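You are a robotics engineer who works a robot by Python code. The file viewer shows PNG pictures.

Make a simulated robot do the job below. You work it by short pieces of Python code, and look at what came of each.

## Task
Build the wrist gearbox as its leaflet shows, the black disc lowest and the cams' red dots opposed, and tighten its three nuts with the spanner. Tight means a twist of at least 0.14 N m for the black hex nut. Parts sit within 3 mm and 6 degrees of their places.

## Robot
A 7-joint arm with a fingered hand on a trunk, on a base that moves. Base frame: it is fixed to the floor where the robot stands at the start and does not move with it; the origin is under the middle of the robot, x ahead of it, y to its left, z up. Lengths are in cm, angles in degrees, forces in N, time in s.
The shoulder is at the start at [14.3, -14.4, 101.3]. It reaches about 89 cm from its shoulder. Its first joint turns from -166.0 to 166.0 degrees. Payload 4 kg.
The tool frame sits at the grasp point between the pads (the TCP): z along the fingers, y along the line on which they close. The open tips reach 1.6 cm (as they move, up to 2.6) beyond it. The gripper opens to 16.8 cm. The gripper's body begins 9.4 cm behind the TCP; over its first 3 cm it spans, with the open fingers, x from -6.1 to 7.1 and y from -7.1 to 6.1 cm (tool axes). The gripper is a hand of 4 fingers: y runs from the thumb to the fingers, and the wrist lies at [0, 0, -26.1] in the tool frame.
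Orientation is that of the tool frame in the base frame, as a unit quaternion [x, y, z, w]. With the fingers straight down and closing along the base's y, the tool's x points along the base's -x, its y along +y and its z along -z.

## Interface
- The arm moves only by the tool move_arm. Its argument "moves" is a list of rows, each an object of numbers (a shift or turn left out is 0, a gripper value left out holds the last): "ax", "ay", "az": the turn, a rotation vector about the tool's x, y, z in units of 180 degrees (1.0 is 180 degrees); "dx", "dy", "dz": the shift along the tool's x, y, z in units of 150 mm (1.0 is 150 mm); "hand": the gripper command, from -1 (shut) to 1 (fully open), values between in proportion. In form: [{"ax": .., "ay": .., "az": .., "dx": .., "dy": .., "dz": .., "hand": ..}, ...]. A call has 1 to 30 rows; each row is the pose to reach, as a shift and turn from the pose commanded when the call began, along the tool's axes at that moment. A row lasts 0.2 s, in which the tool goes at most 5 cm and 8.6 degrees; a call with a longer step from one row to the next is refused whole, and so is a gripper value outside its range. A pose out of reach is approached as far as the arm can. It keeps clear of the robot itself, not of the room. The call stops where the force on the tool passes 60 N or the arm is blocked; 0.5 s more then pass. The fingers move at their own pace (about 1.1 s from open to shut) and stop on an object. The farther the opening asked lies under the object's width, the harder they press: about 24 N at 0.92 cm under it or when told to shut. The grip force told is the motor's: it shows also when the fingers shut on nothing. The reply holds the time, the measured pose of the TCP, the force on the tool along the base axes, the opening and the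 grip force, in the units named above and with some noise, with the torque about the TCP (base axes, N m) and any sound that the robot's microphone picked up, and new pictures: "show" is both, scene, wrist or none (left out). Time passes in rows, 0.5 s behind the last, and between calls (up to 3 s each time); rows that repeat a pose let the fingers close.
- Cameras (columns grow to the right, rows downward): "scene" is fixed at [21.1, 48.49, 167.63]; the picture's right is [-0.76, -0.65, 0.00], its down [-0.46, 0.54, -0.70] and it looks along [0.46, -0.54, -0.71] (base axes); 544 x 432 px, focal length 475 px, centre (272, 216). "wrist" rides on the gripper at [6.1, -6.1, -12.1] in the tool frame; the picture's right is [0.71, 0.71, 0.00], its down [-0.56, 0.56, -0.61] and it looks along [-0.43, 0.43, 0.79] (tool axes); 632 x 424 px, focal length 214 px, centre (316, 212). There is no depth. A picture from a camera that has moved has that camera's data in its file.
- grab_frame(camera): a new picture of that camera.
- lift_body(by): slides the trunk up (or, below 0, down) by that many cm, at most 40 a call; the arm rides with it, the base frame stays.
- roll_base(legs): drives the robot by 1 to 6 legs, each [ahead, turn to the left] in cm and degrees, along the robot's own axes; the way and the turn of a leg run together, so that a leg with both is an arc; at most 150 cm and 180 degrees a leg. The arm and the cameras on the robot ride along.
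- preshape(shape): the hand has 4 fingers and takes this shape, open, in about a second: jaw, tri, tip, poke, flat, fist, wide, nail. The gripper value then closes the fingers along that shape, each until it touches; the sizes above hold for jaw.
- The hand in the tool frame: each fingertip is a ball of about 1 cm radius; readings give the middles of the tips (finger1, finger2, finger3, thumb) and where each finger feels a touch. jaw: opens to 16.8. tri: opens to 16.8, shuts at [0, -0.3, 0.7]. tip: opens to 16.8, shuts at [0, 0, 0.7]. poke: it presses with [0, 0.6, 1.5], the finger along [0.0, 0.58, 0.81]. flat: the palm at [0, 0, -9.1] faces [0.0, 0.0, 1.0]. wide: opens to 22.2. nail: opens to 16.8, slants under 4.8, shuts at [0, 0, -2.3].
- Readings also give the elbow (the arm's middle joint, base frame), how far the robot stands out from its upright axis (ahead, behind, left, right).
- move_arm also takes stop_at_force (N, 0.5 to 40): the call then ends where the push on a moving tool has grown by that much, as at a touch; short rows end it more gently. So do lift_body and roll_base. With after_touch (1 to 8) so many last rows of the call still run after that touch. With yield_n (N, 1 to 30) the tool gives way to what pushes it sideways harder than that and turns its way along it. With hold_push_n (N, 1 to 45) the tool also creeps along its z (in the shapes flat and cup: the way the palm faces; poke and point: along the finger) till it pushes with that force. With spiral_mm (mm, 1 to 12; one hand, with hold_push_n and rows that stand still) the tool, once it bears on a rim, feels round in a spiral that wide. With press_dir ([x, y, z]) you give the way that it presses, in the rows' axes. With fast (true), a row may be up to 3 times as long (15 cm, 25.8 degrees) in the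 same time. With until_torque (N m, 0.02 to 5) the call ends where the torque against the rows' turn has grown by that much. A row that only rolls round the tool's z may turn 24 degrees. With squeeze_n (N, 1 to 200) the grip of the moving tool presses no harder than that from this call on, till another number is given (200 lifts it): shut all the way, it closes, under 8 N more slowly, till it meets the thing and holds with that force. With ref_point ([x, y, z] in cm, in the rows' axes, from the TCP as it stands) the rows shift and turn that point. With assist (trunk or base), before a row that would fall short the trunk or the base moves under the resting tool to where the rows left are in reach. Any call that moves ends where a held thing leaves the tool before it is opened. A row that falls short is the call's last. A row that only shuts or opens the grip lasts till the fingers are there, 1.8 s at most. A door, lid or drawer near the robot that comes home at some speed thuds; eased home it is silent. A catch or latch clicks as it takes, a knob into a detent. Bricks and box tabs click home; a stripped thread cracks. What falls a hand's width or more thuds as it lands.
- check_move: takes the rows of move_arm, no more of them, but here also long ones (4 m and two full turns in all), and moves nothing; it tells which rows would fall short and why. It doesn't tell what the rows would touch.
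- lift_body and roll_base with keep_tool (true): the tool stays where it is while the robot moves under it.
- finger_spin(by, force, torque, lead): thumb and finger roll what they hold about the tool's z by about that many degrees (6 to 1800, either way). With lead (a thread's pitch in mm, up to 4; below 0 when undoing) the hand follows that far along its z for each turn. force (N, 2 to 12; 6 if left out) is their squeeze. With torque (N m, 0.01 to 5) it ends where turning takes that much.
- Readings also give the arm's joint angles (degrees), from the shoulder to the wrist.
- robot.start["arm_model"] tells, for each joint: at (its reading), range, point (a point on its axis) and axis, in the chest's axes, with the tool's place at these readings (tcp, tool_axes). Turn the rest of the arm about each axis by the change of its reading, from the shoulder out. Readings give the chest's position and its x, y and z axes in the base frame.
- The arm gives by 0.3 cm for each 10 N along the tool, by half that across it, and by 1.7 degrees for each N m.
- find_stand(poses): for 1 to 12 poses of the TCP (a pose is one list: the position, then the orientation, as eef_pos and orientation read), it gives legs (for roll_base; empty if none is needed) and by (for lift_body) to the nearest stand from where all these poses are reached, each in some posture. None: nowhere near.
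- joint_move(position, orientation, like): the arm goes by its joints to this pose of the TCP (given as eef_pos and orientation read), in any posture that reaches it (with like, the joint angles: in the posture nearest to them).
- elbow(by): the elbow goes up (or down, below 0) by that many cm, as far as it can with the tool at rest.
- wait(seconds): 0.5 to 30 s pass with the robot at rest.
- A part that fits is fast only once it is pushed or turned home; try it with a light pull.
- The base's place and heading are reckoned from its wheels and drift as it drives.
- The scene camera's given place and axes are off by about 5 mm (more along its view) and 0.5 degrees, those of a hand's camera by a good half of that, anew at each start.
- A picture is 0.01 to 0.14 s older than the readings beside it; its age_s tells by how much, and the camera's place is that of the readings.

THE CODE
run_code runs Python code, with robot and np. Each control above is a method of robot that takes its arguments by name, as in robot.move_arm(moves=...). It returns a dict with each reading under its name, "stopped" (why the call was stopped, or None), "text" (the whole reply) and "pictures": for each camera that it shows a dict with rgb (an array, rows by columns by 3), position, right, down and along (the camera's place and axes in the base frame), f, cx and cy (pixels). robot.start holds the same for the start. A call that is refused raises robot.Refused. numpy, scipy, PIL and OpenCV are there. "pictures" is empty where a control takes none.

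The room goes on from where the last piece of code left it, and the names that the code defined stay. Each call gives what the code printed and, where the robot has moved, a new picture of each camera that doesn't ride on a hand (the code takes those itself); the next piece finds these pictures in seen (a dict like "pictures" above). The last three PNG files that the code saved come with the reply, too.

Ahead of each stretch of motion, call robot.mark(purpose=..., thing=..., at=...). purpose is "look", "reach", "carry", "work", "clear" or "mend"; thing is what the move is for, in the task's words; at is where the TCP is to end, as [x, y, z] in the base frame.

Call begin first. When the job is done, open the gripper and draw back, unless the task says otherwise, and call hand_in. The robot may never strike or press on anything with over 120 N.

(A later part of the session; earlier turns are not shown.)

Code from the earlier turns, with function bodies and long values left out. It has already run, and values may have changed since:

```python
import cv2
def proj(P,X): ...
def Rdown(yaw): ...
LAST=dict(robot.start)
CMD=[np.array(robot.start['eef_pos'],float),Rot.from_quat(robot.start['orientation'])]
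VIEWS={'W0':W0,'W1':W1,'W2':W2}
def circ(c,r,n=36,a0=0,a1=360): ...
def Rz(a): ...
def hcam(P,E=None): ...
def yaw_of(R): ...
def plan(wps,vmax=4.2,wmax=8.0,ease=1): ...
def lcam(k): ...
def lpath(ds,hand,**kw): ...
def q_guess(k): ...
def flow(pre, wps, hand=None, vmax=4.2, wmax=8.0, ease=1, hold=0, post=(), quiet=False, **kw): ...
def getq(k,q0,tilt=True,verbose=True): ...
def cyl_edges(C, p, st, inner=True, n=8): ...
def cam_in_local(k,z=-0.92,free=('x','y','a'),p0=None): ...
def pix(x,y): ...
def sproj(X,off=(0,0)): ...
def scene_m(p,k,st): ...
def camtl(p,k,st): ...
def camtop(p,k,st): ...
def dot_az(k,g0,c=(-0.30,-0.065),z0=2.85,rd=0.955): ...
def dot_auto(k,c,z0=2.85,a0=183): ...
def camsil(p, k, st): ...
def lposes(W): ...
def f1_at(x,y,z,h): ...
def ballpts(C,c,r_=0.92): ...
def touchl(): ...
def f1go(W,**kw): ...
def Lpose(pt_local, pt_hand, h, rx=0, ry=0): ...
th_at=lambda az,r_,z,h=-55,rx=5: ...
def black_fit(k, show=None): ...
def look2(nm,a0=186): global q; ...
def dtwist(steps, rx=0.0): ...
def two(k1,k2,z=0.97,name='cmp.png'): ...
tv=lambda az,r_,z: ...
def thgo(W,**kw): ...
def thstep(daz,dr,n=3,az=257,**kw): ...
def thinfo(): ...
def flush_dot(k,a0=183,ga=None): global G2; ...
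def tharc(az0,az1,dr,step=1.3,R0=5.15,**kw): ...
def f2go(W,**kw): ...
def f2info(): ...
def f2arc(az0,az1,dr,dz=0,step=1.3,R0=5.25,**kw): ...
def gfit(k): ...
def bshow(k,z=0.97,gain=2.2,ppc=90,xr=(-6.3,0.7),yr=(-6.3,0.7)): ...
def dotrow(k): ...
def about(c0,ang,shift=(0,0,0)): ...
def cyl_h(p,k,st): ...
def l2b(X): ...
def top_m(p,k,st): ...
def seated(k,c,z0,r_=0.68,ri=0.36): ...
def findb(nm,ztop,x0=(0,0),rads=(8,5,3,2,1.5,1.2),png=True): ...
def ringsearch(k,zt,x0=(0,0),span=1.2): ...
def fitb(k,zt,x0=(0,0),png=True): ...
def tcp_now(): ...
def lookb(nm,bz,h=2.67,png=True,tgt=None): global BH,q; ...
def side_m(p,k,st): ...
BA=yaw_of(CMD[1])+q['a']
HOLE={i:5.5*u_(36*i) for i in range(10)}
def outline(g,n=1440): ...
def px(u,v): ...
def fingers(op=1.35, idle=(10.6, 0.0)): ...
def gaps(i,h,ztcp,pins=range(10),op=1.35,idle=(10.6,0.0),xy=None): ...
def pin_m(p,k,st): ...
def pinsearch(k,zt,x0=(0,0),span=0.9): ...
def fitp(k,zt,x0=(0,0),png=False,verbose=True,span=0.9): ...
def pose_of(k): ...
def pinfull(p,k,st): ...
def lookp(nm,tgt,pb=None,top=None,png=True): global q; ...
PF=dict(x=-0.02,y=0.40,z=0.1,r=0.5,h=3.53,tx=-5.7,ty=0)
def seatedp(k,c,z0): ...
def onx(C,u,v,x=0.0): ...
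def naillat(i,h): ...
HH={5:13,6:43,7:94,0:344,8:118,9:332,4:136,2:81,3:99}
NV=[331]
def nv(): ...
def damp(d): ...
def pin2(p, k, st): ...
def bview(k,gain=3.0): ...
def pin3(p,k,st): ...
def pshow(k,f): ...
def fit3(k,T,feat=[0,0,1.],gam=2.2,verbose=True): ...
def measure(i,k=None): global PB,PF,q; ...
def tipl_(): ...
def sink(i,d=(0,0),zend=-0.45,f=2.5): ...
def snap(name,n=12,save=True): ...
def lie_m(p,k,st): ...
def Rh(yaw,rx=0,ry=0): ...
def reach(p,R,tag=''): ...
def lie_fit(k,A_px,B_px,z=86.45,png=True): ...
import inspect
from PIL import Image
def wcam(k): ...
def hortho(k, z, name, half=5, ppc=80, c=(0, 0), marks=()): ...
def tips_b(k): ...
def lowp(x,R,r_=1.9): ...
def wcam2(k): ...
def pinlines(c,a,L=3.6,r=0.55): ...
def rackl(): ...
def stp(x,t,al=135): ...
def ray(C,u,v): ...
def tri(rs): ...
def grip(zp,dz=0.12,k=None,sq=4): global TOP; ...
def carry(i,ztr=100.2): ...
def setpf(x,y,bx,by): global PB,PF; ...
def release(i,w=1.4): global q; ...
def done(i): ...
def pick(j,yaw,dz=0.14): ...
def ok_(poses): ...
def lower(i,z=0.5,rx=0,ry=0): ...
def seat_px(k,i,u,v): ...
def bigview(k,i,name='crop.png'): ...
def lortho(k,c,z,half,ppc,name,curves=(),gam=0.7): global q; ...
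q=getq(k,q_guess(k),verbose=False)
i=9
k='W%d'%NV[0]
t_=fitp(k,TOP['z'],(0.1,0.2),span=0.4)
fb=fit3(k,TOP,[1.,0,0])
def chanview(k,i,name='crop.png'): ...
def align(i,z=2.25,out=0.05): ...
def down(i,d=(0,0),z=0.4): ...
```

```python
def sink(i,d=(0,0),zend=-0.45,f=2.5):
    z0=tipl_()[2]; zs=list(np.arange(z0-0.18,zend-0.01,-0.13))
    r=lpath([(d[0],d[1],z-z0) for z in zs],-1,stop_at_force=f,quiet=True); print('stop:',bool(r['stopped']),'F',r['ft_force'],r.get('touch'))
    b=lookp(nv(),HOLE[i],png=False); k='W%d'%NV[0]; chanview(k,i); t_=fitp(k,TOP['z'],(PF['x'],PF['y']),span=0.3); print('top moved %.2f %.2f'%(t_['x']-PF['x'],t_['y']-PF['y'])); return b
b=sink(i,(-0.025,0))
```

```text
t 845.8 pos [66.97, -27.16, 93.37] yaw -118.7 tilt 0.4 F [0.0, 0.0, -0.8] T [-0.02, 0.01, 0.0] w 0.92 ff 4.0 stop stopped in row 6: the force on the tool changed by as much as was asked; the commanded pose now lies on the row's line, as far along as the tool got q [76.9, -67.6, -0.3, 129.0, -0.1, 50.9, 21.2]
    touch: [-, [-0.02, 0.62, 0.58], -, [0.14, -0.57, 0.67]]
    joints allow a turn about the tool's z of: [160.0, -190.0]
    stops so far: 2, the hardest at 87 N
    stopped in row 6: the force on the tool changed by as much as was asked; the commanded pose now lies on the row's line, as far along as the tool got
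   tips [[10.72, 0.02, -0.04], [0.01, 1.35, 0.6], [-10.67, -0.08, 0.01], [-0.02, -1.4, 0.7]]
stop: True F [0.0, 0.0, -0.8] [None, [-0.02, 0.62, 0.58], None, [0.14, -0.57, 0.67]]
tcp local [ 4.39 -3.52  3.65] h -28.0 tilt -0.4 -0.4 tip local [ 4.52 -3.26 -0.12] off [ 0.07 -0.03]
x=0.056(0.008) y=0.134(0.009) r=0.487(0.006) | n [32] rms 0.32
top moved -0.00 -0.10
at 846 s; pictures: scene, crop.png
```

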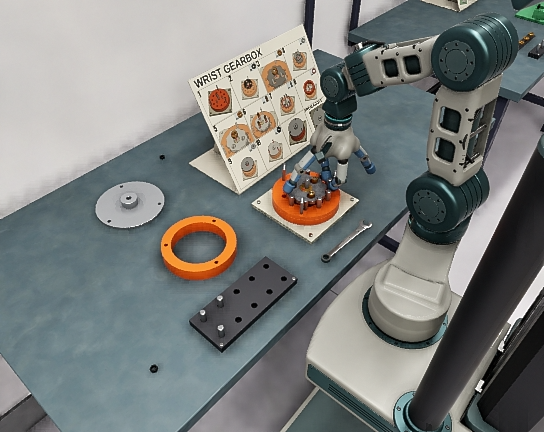

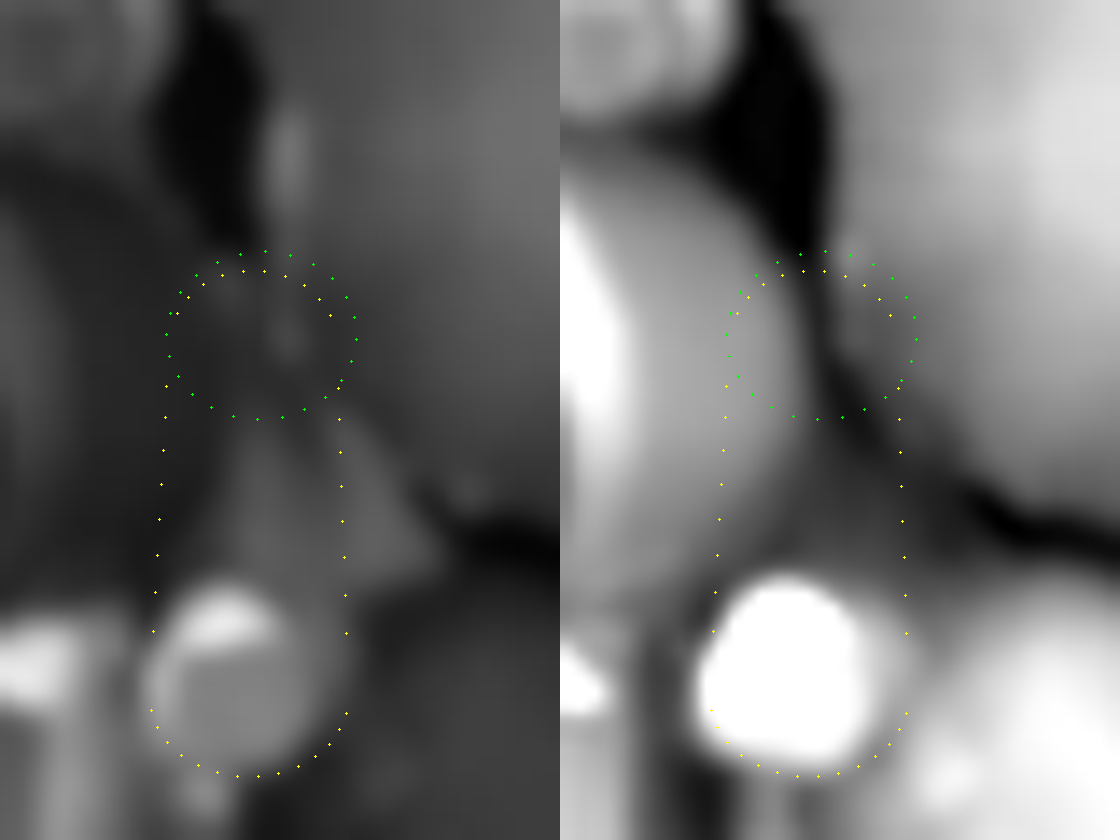

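```python
PF.update(x=0.056,y=0.134); b=sink(i,(-0.02,0),zend=-0.57)
```

```text
stop: False F [0.2, -0.1, -0.4] [None, [-0.01, 0.6, 0.61], None, [0.06, -0.61, 0.72]]
tcp local [ 4.38 -3.44  3.16] h -28.0 tilt -0.4 -0.4 tip local [ 4.51 -3.18 -0.61] off [0.06 0.05]
x=0.016(0.009) y=0.221(0.009) r=0.489(0.006) | n [29] rms 0.30
top moved -0.04 0.09
at 847 s; pictures: scene, crop.png
```

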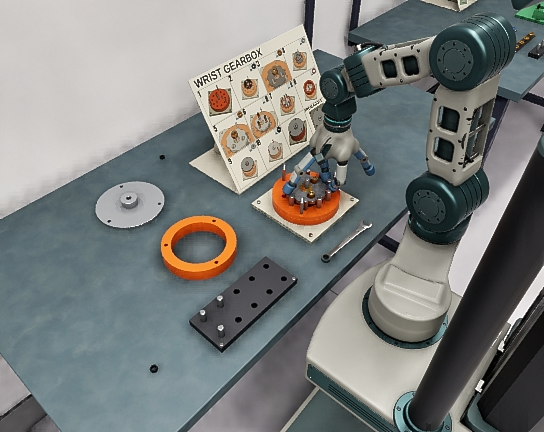

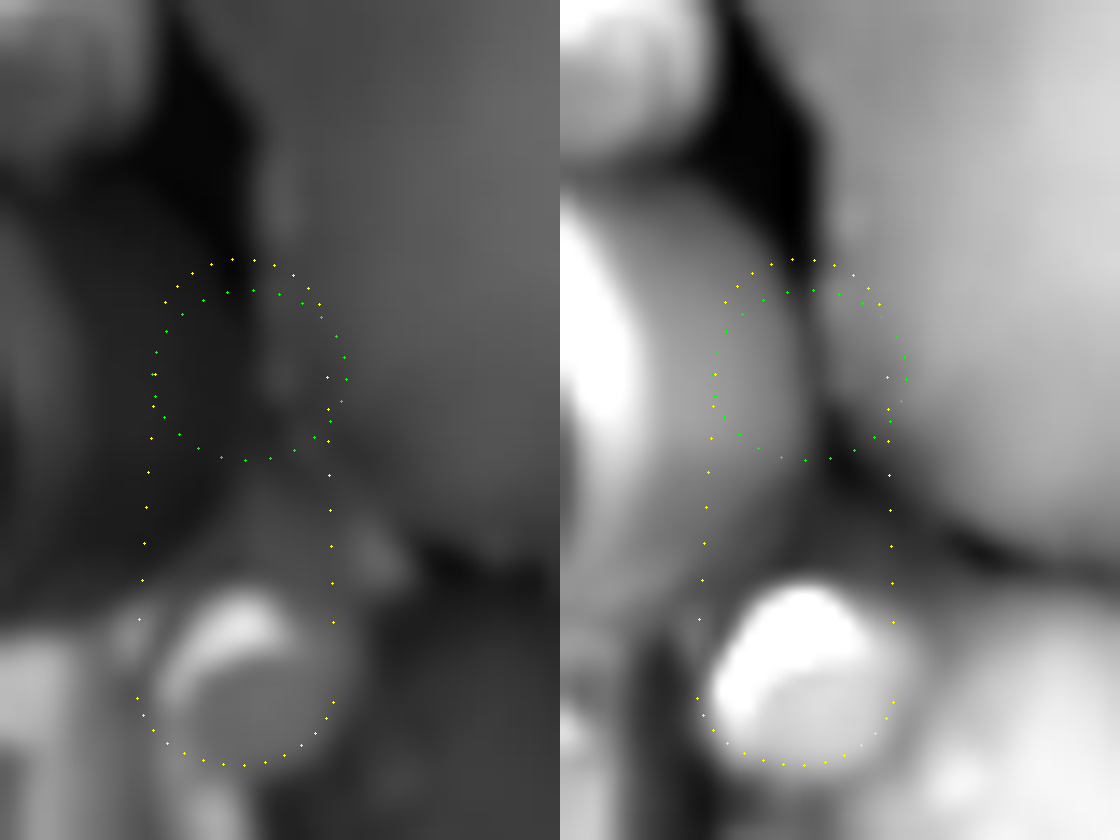

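```python
z=release(i,1.35); done(9)
for j in (2,3,4):
    print(j)
    for h in range(HH[j]-16,HH[j]+17,8): print('  ',h,{a:b[0] for a,b in gaps(j,h,3.4).items()})
```

```text
w 1.23 None []
x=-0.063(0.009) y=0.191(0.008) r=0.505(0.006) | n [35] rms 0.31
top on the axis at z 2.58, side miss 0.01
2
   65 {'stud': -0.43, 'shaft': 2.92, 'bush': 0.48, 'pin': -0.04, 'disc': 0.14, 'leaf': 2.25}
   73 {'stud': -0.11, 'shaft': 2.83, 'bush': 0.6, 'pin': -0.5, 'disc': 0.0, 'leaf': 1.79}
   81 {'stud': 0.18, 'shaft': 2.98, 'bush': 1.34, 'pin': 0.2, 'disc': -0.12, 'leaf': 1.5}
   89 {'stud': 0.44, 'shaft': 3.33, 'bush': 1.3, 'pin': -0.5, 'disc': -0.22, 'leaf': 1.39}
   97 {'stud': 0.66, 'shaft': 3.39, 'bush': 1.09, 'pin': -0.11, 'disc': -0.29, 'leaf': 1.46}
3
   83 {'stud': 0.66, 'shaft': 3.39, 'bush': 0.89, 'pin': -0.11, 'disc': -0.24, 'leaf': 1.46}
   91 {'stud': 0.44, 'shaft': 3.33, 'bush': 1.02, 'pin': -0.5, 'disc': -0.16, 'leaf': 1.39}
   99 {'stud': 0.18, 'shaft': 2.98, 'bush': 1.0, 'pin': 0.2, 'disc': -0.05, 'leaf': 1.5}
   107 {'stud': -0.11, 'shaft': 2.83, 'bush': 0.82, 'pin': -0.5, 'disc': -0.08, 'leaf': 1.79}
   115 {'stud': -0.43, 'shaft': 2.92, 'bush': 0.64, 'pin': -0.04, 'disc': -0.19, 'leaf': 2.25}
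4
   120 {'stud': 1.27, 'shaft': 3.42, 'bush': 0.32, 'pin': -0.24, 'disc': -0.3, 'leaf': 4.35}
   128 {'stud': 1.12, 'shaft': 3.28, 'bush': 0.53, 'pin': -0.5, 'disc': -0.26, 'leaf': 5.07}
   136 {'stud': 1.13, 'shaft': 2.95, 'bush': 0.71, 'pin': 0.12, 'disc': -0.18, 'leaf': 5.93}
   144 {'stud': 0.69, 'shaft': 2.83, 'bush': 0.9, 'pin': -0.5, 'disc': -0.17, 'leaf': 6.91}
   152 {'stud': 0.78, 'shaft': 2.95, 'bush': 0.86, 'pin': 0.12, 'disc': -0.25, 'leaf': 8.0}
at 848 s; pictures: scene, crop.png
```

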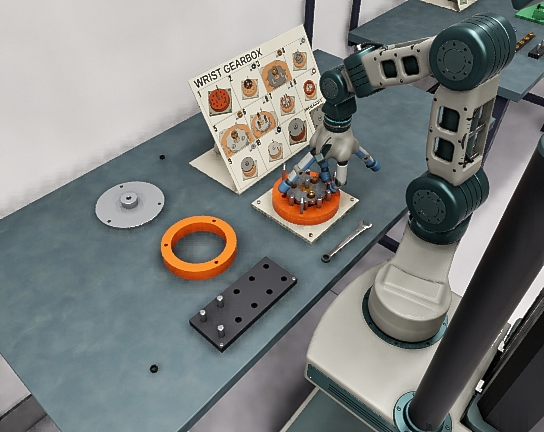

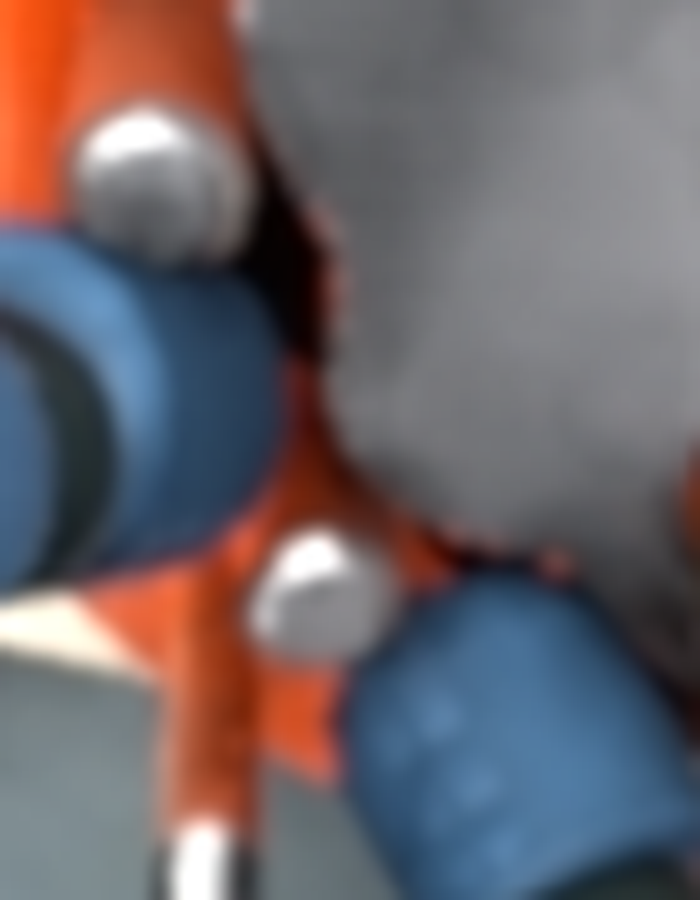

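```python
def measure(i):
    global q
    k=nv(); snap(k,16,save=False); q=getq(k,q_guess(k),verbose=False)
    t_=fitp(k,TOP['z'],(TOP['x'],TOP['y']),span=0.4); TOP.update(x=t_['x'],y=t_['y'])
    fa,fb=fit3(k,TOP,[0,0,1.]),fit3(k,TOP,[1.,0,0])
    setpf(t_['x'],t_['y'],fb['bx'],fb['by']); print('tilt %.1f %.1f'%(PF['tx'],PF['ty']),'tip from hole',(tipl_()-HOLE[i]).round(2)); chanview(k,i)
exec(inspect.getsource(carry).replace("HOLE[i]+[-0.02,-0.18,2.5+","HOLE[i]*1.02+[0,-0.15,2.4+"))
k=pick(6,-9.7,0.14)
i=2; carry(i); measure(i)
```

```text
Traceback (most recent call last):
  File "code522", line 7, in <module>
    exec(inspect.getsource(carry).replace("HOLE[i]+[-0.02,-0.18,2.5+","HOLE[i]*1.02+[0,-0.15,2.4+"))
         ~~~~~~~~~~~~~~~~~^^^^^^^
OSError: could not get source code
at 848 s; pictures: none, as the robot has not moved
```

```python
def carry(i,ztr=100.2):
    ph=l2b(HOLE[i]*1.02+[0,-0.13,2.4+3.68-TOP['z']+0.15]); yaw=(HH[i]+BA+180)%360-180; R1=Rdown(yaw); ph=ph-Rz(yaw)@[0,TOP['y']*0.7+0.05,0]
    robot.mark(purpose='carry',thing='pin',at=list(map(float,ph-[0,0,2.8])))
    p0=CMD[0].copy(); R0=CMD[1]; y0=yaw_of(R0); dy=yaw-y0; d=ph-p0; d[2]=0; L=np.linalg.norm(d); d/=L; s=min(L-4,max(2.5,(-10-p0[1])/d[1]))
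    pre=[(p0+[0,0,0.6],R0),(p0+[0,0,1.6],R0),(p0+[0,0,3.4],R0)]
    CMD[0]=pre[-1][0]
    P1=plan([(p0+min(1.5,0.3*s)*d+[0,0,7.0],Rdown(y0+0.1*dy)),(np.array([*(p0+s*d)[:2],ztr+0.2]),Rdown(y0+dy*max(0.6,s/L))),(np.array([*(ph-1.2*d)[:2],ztr]),R1)],3.6,8.0)
    CMD[0]=p0
    post=[(np.array([*(ph-0.3*d)[:2],ztr-0.15]),R1),(np.array([*ph[:2],ztr-0.7]),R1),(np.array([*ph[:2],ztr-1.8]),R1),(ph+[0,0,1.0],R1),(ph+[0,0,0.3],R1),(ph,R1)]
    r=flow(pre+P1+post,[],hand=-1,quiet=True); assert not r['stopped']; print('w',LAST['grip_width'],'ff',LAST['finger_force'],LAST.get('touch'),LAST['joint angles'])
k=pick(6,-9.7,0.14)
i=2; carry(i); measure(i)
```

```text
x=-0.141(0.009) y=0.016(0.007) r=0.516(0.006) | n [33] rms 0.21
x=-0.012(0.006) y=0.248(0.007) r=0.533(0.005) | n [36] rms 0.16
x=-0.008(0.007) y=0.244(0.008) r=0.534(0.005) | n [36] rms 0.25
x=-0.010(0.008) y=0.183(0.008) r=0.520(0.006) | n [34] rms 0.26
w 0.78 ff 3.8 [None, [-0.03, 0.57, 0.67], None, [0.0, -0.56, 0.67]] [[11.27, -0.02, -0.28], [-0.04, 1.26, 0.68], [-11.17, 0.02, -0.23], [-0.01, -1.35, 0.59]] top {'x': -0.01, 'y': 0.18, 'z': -0.19, 'x0': -0.01, 'y0': 0.21}
w 0.78 ff 4.0 [None, [-0.05, 0.58, 0.7], None, [-0.01, -0.53, 0.68]] [69.8, -64.9, 10.5, 109.7, -0.1, 59.9, -83.3]
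x=-0.011(0.008) y=0.191(0.007) r=0.496(0.005) | n [34] rms 0.24
x=-0.076(0.029) y=0.244(0.032) bx=-0.045(0.017) by=0.248(0.029) | n [20] rms 0.20
x=-0.044(0.029) y=0.216(0.032) bx=0.019(0.012) by=0.170(0.021) | n [22] rms 0.19
tilt -0.3 -0.5 tip from hole [0.18 0.06 2.53]
at 861 s; pictures: scene, crop.png
```

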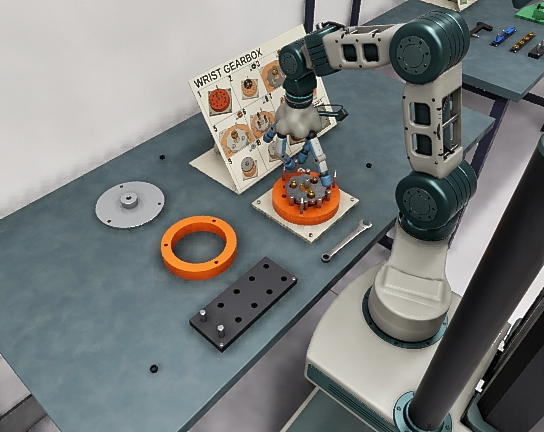

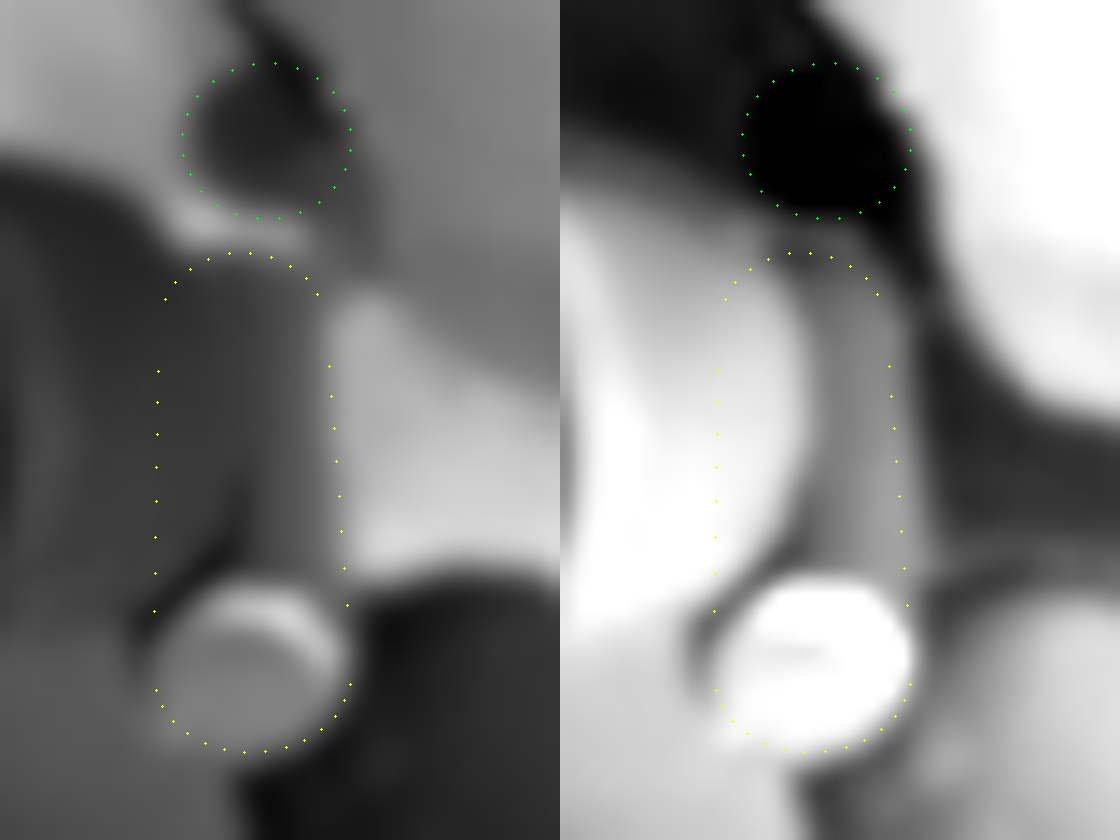

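```python
setpf(TOP['x'],TOP['y'],-0.01,0.205); print((tipl_()-HOLE[i]).round(2))
b=down(i,(-0.09,-0.01))
```

```text
[0.14 0.04 2.53]
None [-0.7, 0.7, -0.1] [None, [0.04, 0.66, 0.64], None, [-0.02, -0.6, 0.8]]
tcp local [1.94 5.32 4.33] h 80.6 tilt -0.0 -0.1 tip local [1.74 5.33 0.46] off [0.04 0.1 ]
x=-0.008(0.008) y=0.190(0.007) r=0.499(0.005) | n [34] rms 0.23
at 862 s; pictures: scene, crop.png
```

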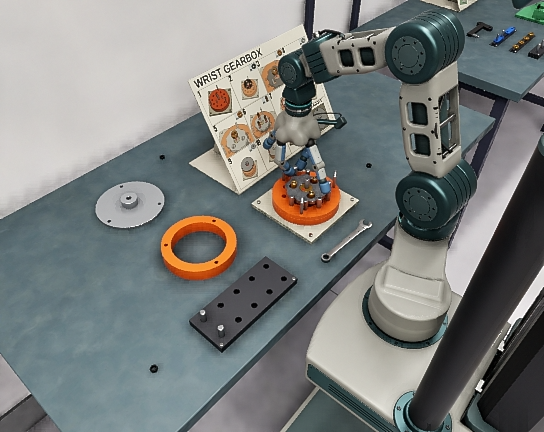

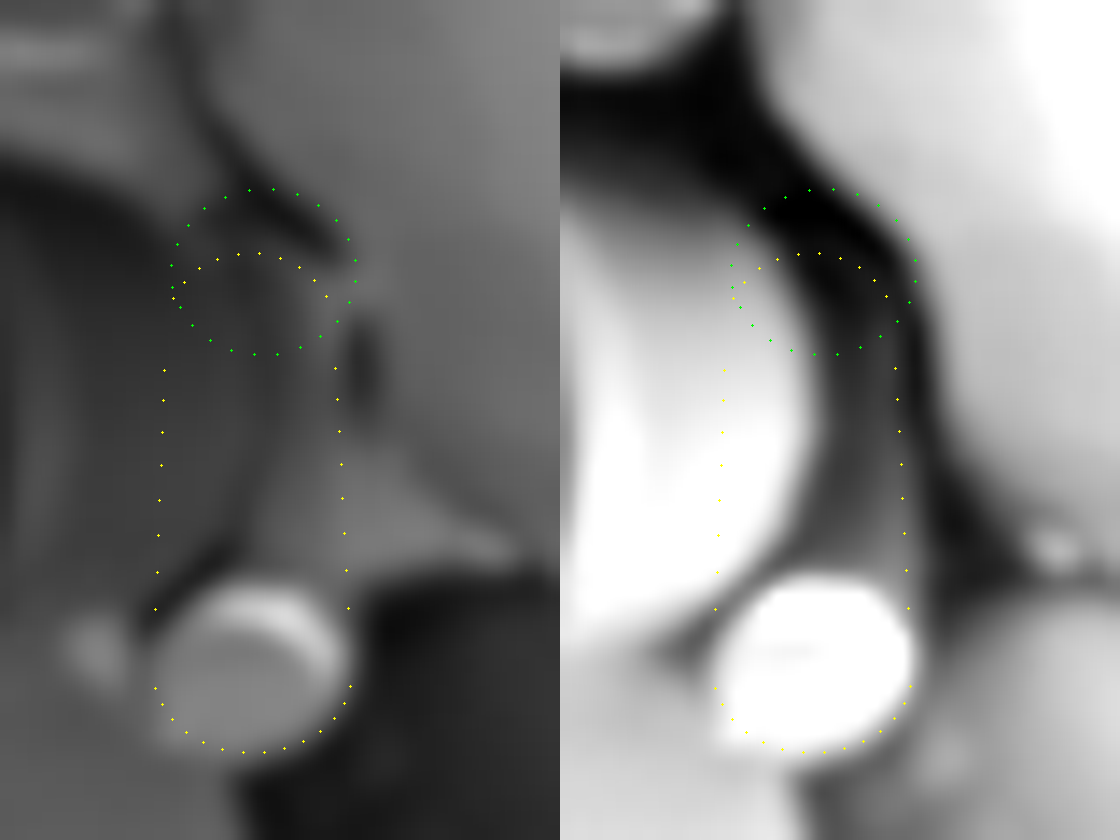

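```python
b=sink(i,(-0.02,-0.06))
```

```text
t 863.7 pos [75.67, -24.65, 93.79] yaw -9.8 tilt 0.2 F [0.0, 0.1, 0.2] T [0.01, 0.02, -0.02] w 0.79 ff 3.9 stop stopped in row 4: the force on the tool changed by as much as was asked; the commanded pose now lies on the row's line, as far along as the tool got q [69.9, -65.0, 12.8, 112.0, -0.1, 55.3, -83.2]
    touch: [-, [0.1, 0.72, 0.81], -, [-0.05, -0.58, 0.67]]
    joints allow a turn about the tool's z of: [270.0, -90.0]
    stops so far: 2, the hardest at 87 N
    stopped in row 4: the force on the tool changed by as much as was asked; the commanded pose now lies on the row's line, as far along as the tool got
   tips [[10.73, -0.03, 0.08], [-0.04, 1.26, 0.68], [-10.69, 0.02, 0.09], [-0.02, -1.38, 0.69]]
stop: True F [0.0, 0.1, 0.2] [None, [0.1, 0.72, 0.81], None, [-0.05, -0.58, 0.67]]
tcp local [2.01 5.28 3.95] h 80.6 tilt -0.1 -0.1 tip local [1.8  5.3  0.08] off [0.1  0.07]
x=-0.028(0.010) y=0.149(0.008) r=0.483(0.007) | n [30] rms 0.27
top moved -0.02 -0.04
at 864 s; pictures: scene, crop.png
```

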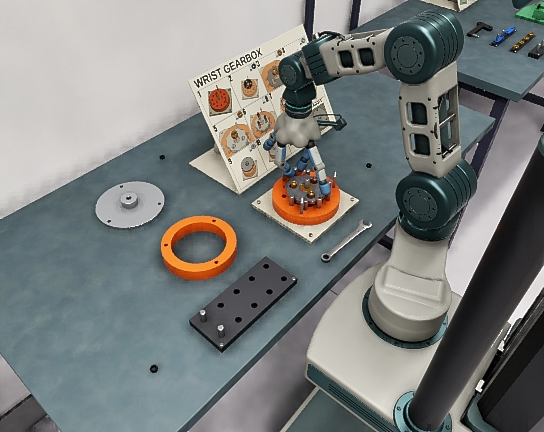

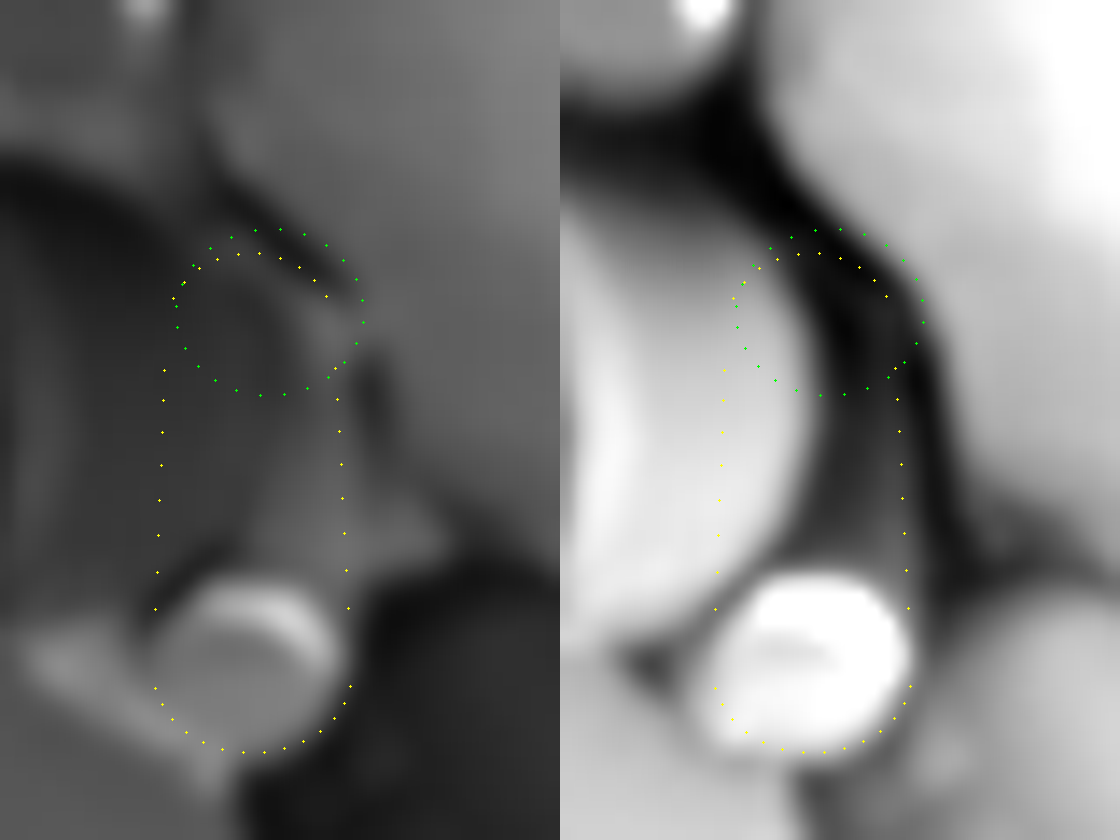

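```python
r=lpath([(-0.05,-0.03,0.04),(-0.085,-0.05,0.02)],-1,quiet=True)
b=lookp(nv(),HOLE[i],png=False); k='W%d'%NV[0]; chanview(k,i); t_=fitp(k,TOP['z'],(PF['x'],PF['y']),span=0.3); print(LAST['ft_force'],LAST.get('touch'))
```

```text
tcp local [1.83 5.27 3.95] h 80.6 tilt 0.0 -0.1 tip local [1.63 5.29 0.08] off [-0.07  0.05]
x=-0.034(0.007) y=0.152(0.007) r=0.482(0.005) | n [31] rms 0.20
[0.3, 0.3, -0.4] [None, [0.02, 0.63, 0.62], None, [-0.02, -0.55, 0.61]]
at 864 s; pictures: scene, crop.png
```

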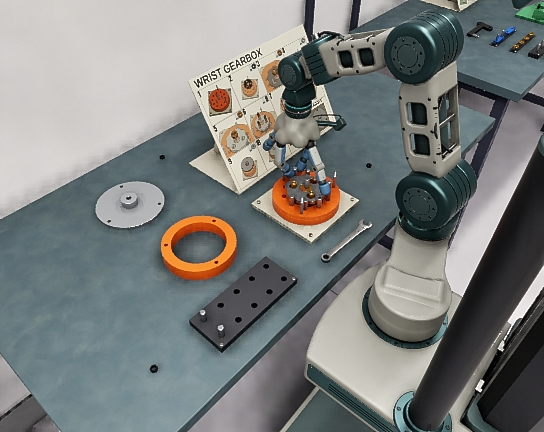

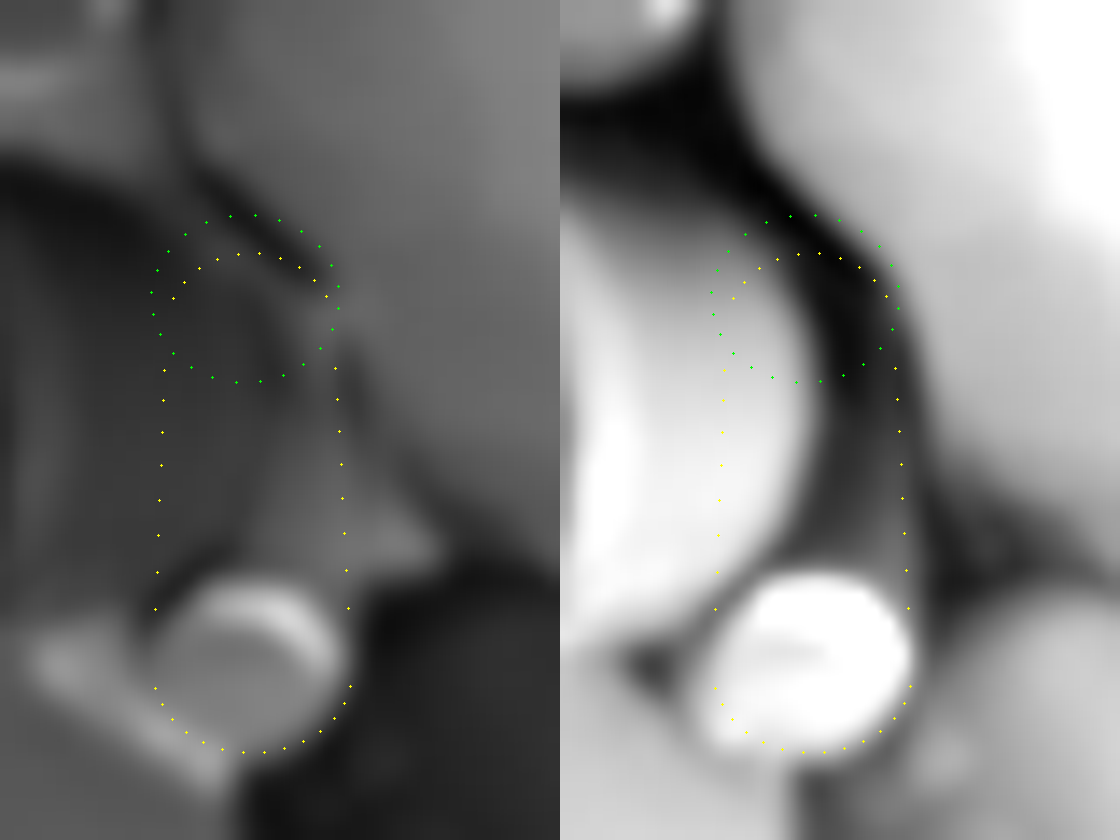

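```python
r=lpath([(0.01,0,-0.1),(0.01,0,-0.2),(0.01,0,-0.3),(0.01,0,-0.4)],-1,quiet=True,stop_at_force=3); print(r['ft_force'],r.get('touch'))
b=lookp(nv(),HOLE[i],png=False)
if np.linalg.norm((b-HOLE[i])[:2]+[0.035,-0.03])<0.1 or b[2]<-0.15: z=release(i,1.35)
```

```text
t 865.7 pos [75.64, -24.53, 93.77] yaw -9.8 tilt 0.2 F [0.3, 0.2, 1.2] T [0.01, 0.03, 0.0] w 0.79 ff 3.9 stop stopped in row 4: the force on the tool changed by as much as was asked; the commanded pose now lies on the row's line, as far along as the tool got q [69.7, -65.1, 12.7, 112.2, -0.1, 55.2, -82.9]
    touch: [-, [-0.06, 0.73, 0.92], -, [0.04, -0.58, 0.61]]
    joints allow a turn about the tool's z of: [270.0, -90.0]
    stops so far: 2, the hardest at 87 N
    stopped in row 4: the force on the tool changed by as much as was asked; the commanded pose now lies on the row's line, as far along as the tool got
   tips [[10.73, -0.03, 0.08], [-0.04, 1.26, 0.68], [-10.69, 0.02, 0.09], [-0.02, -1.38, 0.69]]
[0.3, 0.2, 1.2] [None, [-0.06, 0.73, 0.92], None, [0.04, -0.58, 0.61]]
tcp local [1.85 5.26 3.93] h 80.6 tilt -0.1 -0.2 tip local [1.64 5.27 0.06] off [-0.06  0.04]
w 1.23 [None, [0.56, 1.5, 1.76], None, None] []
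x=-0.069(0.009) y=0.170(0.009) r=0.499(0.007) | n [27] rms 0.23
top on the axis at z 2.68, side miss 0.04
at 867 s; pictures: scene, crop.png
```

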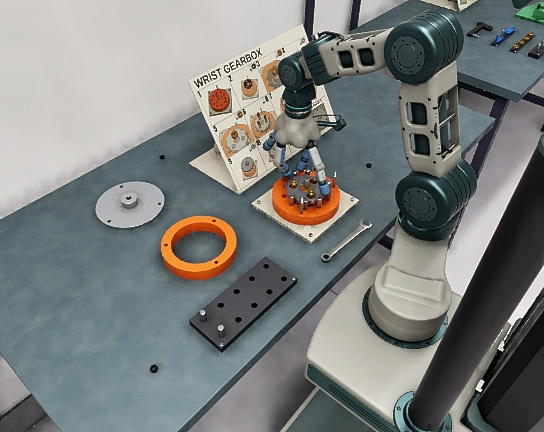

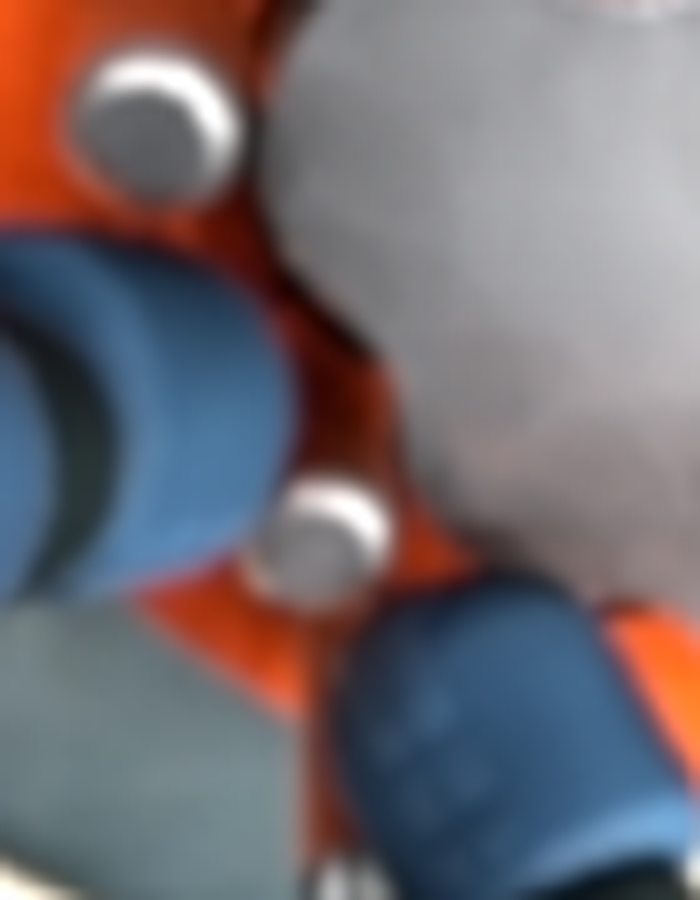

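```python
done(2)
k=pick(9,8.3,0.17)
i=3; carry(i); measure(i)
```

```text
x=-0.041(0.011) y=0.165(0.007) r=0.496(0.007) | n [31] rms 0.24
x=-0.035(0.008) y=0.264(0.008) r=0.513(0.006) | n [30] rms 0.22
x=-0.011(0.011) y=0.160(0.007) r=0.491(0.007) | n [27] rms 0.22
x=0.022(0.008) y=0.347(0.008) r=0.503(0.006) | n [33] rms 0.24
w 0.6 ff 4.6 [None, [0.0, 0.67, 0.68], None, [0.04, -0.51, 0.7]] [[11.77, 0.01, -0.69], [-0.05, 1.4, 0.67], [-11.63, 0.06, -0.65], [-0.02, -1.18, 0.69]] top {'x': 0.02, 'y': 0.35, 'z': -0.19, 'x0': -0.01, 'y0': 0.25}
w 0.59 ff 4.0 [None, [-0.01, 0.58, 0.68], None, [0.04, -0.53, 0.74]] [66.9, -67.4, 9.4, 111.3, 0.1, 59.3, -96.4]
x=0.019(0.007) y=0.224(0.007) r=0.489(0.005) | n [36] rms 0.27
x=-0.031(0.031) y=0.268(0.032) bx=-0.130(0.015) by=0.334(0.023) | n [20] rms 0.21
x=0.013(0.029) y=0.228(0.031) bx=-0.022(0.011) by=0.290(0.018) | n [22] rms 0.09
tilt 1.1 0.7 tip from hole [0.03 0.22 2.45]
at 878 s; pictures: scene, crop.png
```

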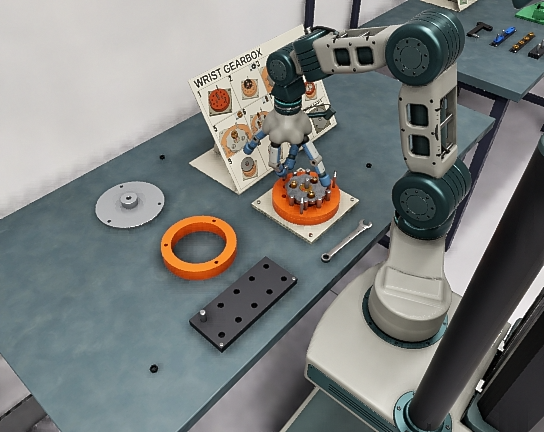

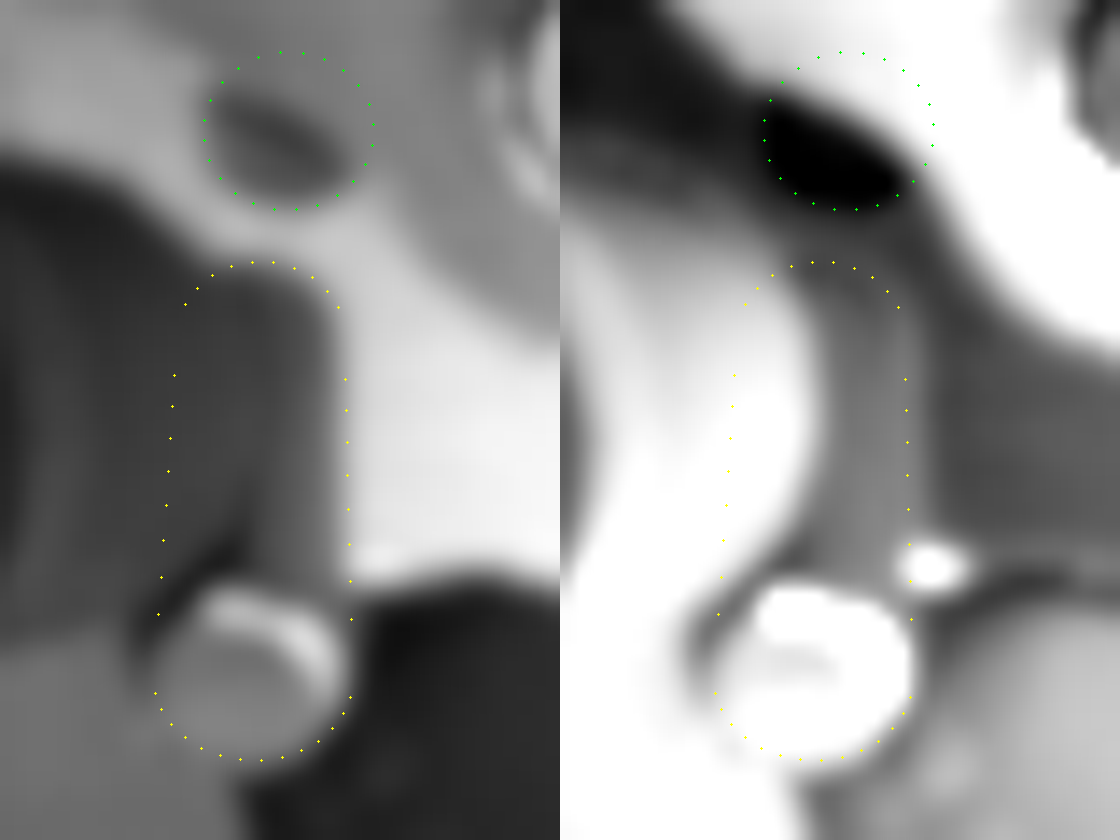

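```python
setpf(TOP['x'],TOP['y'],-0.05,0.30); print((tipl_()-HOLE[i]).round(2))
b=down(i,(-0.01,-0.15))
```

```text
[0.02 0.19 2.45]
None [0.3, -0.2, -0.3] [None, [0.01, 0.63, 0.7], None, [0.02, -0.51, 0.63]]
tcp local [-1.31  5.31  4.33] h 99.0 tilt 0.2 0.1 tip local [-1.58  5.22  0.46] off [ 0.12 -0.01]
x=-0.016(0.011) y=0.235(0.008) r=0.471(0.007) | n [28] rms 0.26
at 880 s; pictures: scene, crop.png
```

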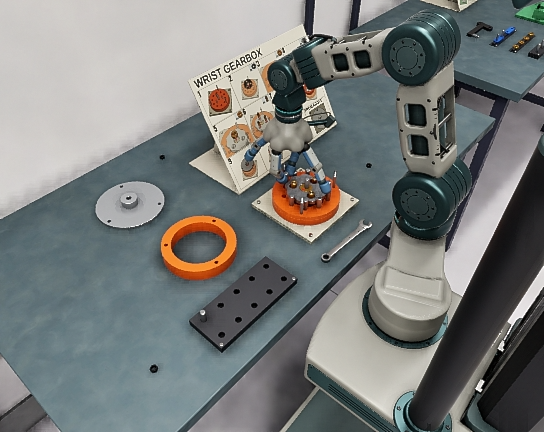

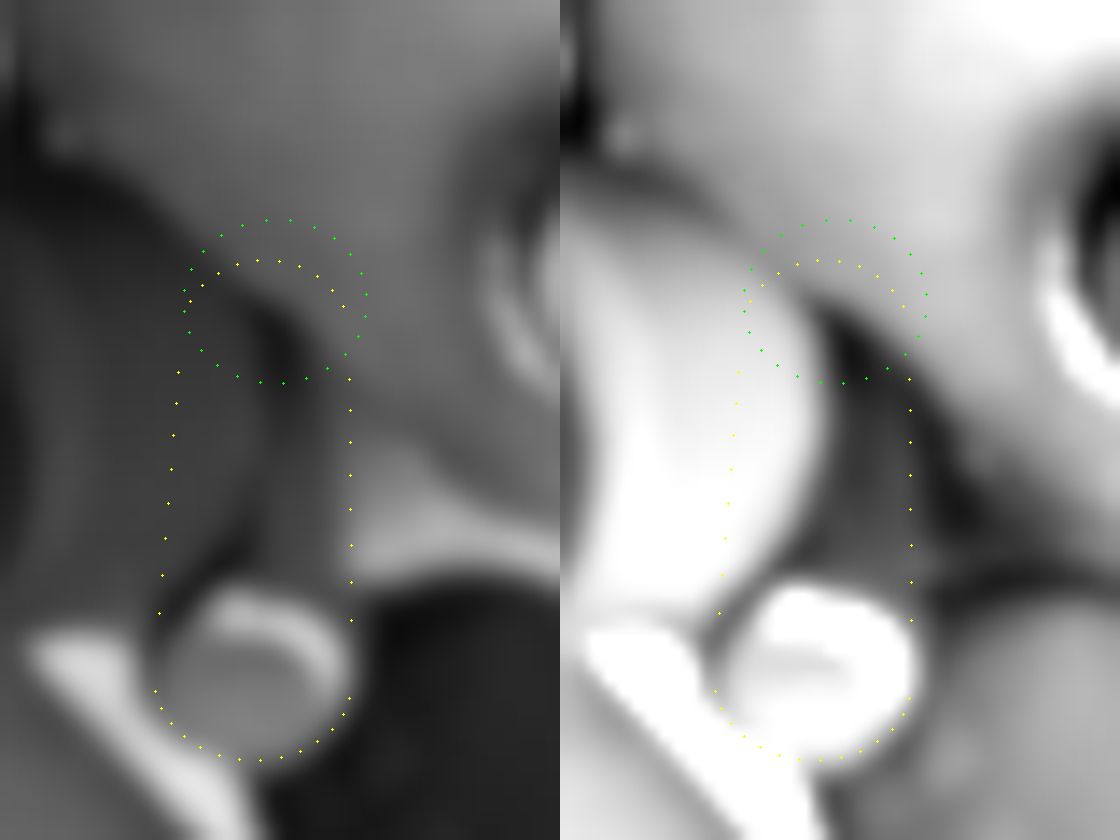

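```python
b=sink(i,(-0.06,0.0))
```

```text
t 881.3 pos [75.76, -21.4, 93.63] yaw 8.5 tilt 0.1 F [1.0, 0.0, 1.2] T [-0.01, 0.01, 0.05] w 0.43 ff 3.6 stop stopped in row 6: the force on the tool changed by as much as was asked; the commanded pose now lies on the row's line, as far along as the tool got q [67.1, -67.6, 11.6, 113.9, 0.1, 54.4, -96.4]
    touch: [-, [0.01, 0.62, 0.68], -, [-0.03, -0.49, 0.77]]
    joints allow a turn about the tool's z of: [280.0, -70.0]
    stops so far: 2, the hardest at 87 N
    stopped in row 6: the force on the tool changed by as much as was asked; the commanded pose now lies on the row's line, as far along as the tool got
   tips [[10.7, 0.04, -0.02], [0.01, 1.44, 0.71], [-10.74, 0.02, 0.08], [0.02, -1.31, 0.64]]
stop: True F [1.0, 0.0, 1.2] [None, [0.01, 0.62, 0.68], None, [-0.03, -0.49, 0.77]]
tcp local [-1.34  5.35  3.81] h 99.0 tilt 0.2 0.1 tip local [-1.62  5.27 -0.06] off [0.08 0.04]
x=-0.008(0.009) y=0.275(0.007) r=0.483(0.006) | n [30] rms 0.23
top moved -0.03 0.05
at 881 s; pictures: scene, crop.png
```

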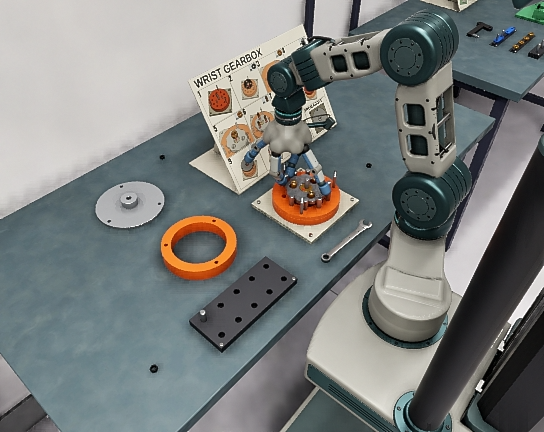

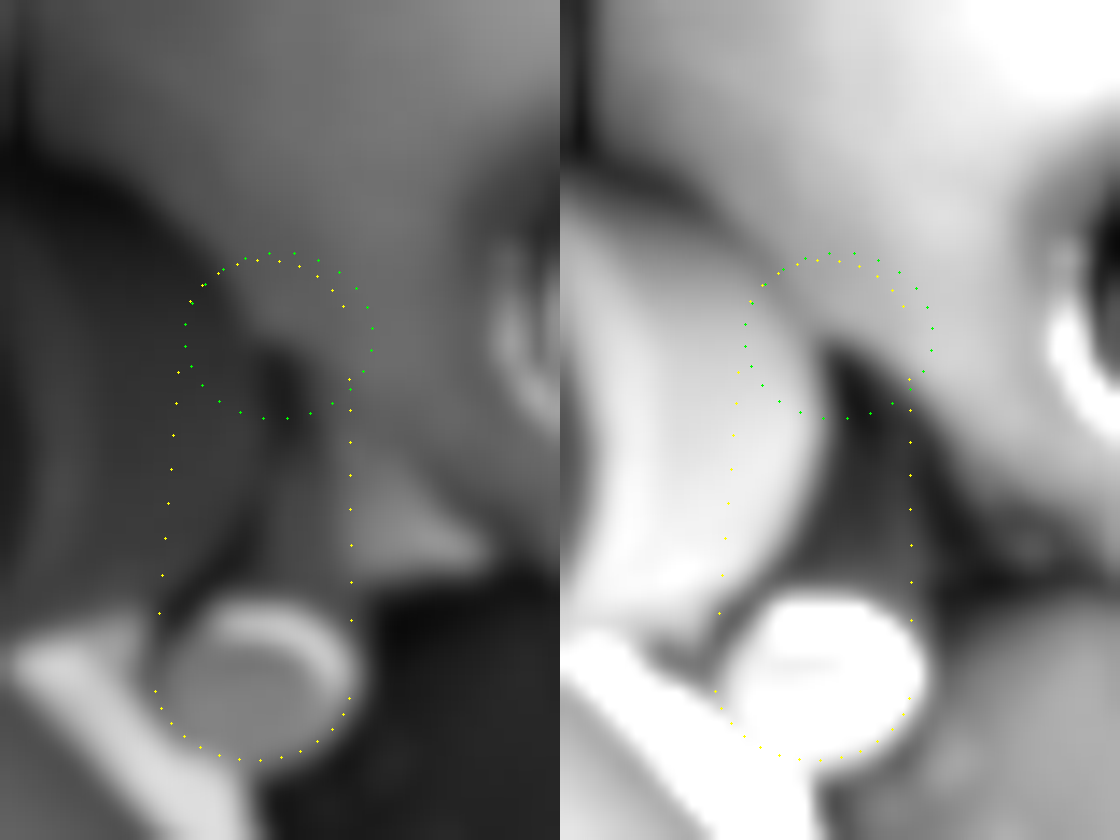

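```python
r=lpath([(-0.03,-0.015,0.0),(-0.05,-0.025,-0.08),(-0.05,-0.025,-0.18),(-0.05,-0.025,-0.28),(-0.05,-0.025,-0.38),(-0.05,-0.025,-0.48)],-1,quiet=True,stop_at_force=2.5); print(r['ft_force'],r.get('touch'))
b=lookp(nv(),HOLE[i],png=False); k='W%d'%NV[0]; chanview(k,i); t_=fitp(k,TOP['z'],(PF['x'],PF['y']),span=0.3)
```

```text
t 882.7 pos [75.76, -21.39, 93.62] yaw 8.5 tilt 0.1 F [0.7, 0.3, 1.9] T [0.03, -0.01, 0.01] w 0.44 ff 4.6 stop stopped in row 4: the force on the tool changed by as much as was asked; the commanded pose now lies on the row's line, as far along as the tool got q [67.1, -67.5, 11.6, 114.0, 0.1, 54.4, -96.4]
    touch: [-, [-0.06, 0.74, 0.63], -, [-0.01, -0.47, 0.69]]
    joints allow a turn about the tool's z of: [280.0, -70.0]
    stops so far: 2, the hardest at 87 N
    stopped in row 4: the force on the tool changed by as much as was asked; the commanded pose now lies on the row's line, as far along as the tool got
   tips [[10.7, 0.04, -0.02], [0.01, 1.44, 0.71], [-10.74, 0.02, 0.08], [0.02, -1.31, 0.64]]
[0.7, 0.3, 1.9] [None, [-0.06, 0.74, 0.63], None, [-0.01, -0.47, 0.69]]
tcp local [-1.35  5.36  3.78] h 99.0 tilt 0.2 0.1 tip local [-1.63  5.27 -0.08] off [0.07 0.04]
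x=-0.010(0.009) y=0.283(0.008) r=0.477(0.006) | n [29] rms 0.23
at 883 s; pictures: scene, crop.png
```

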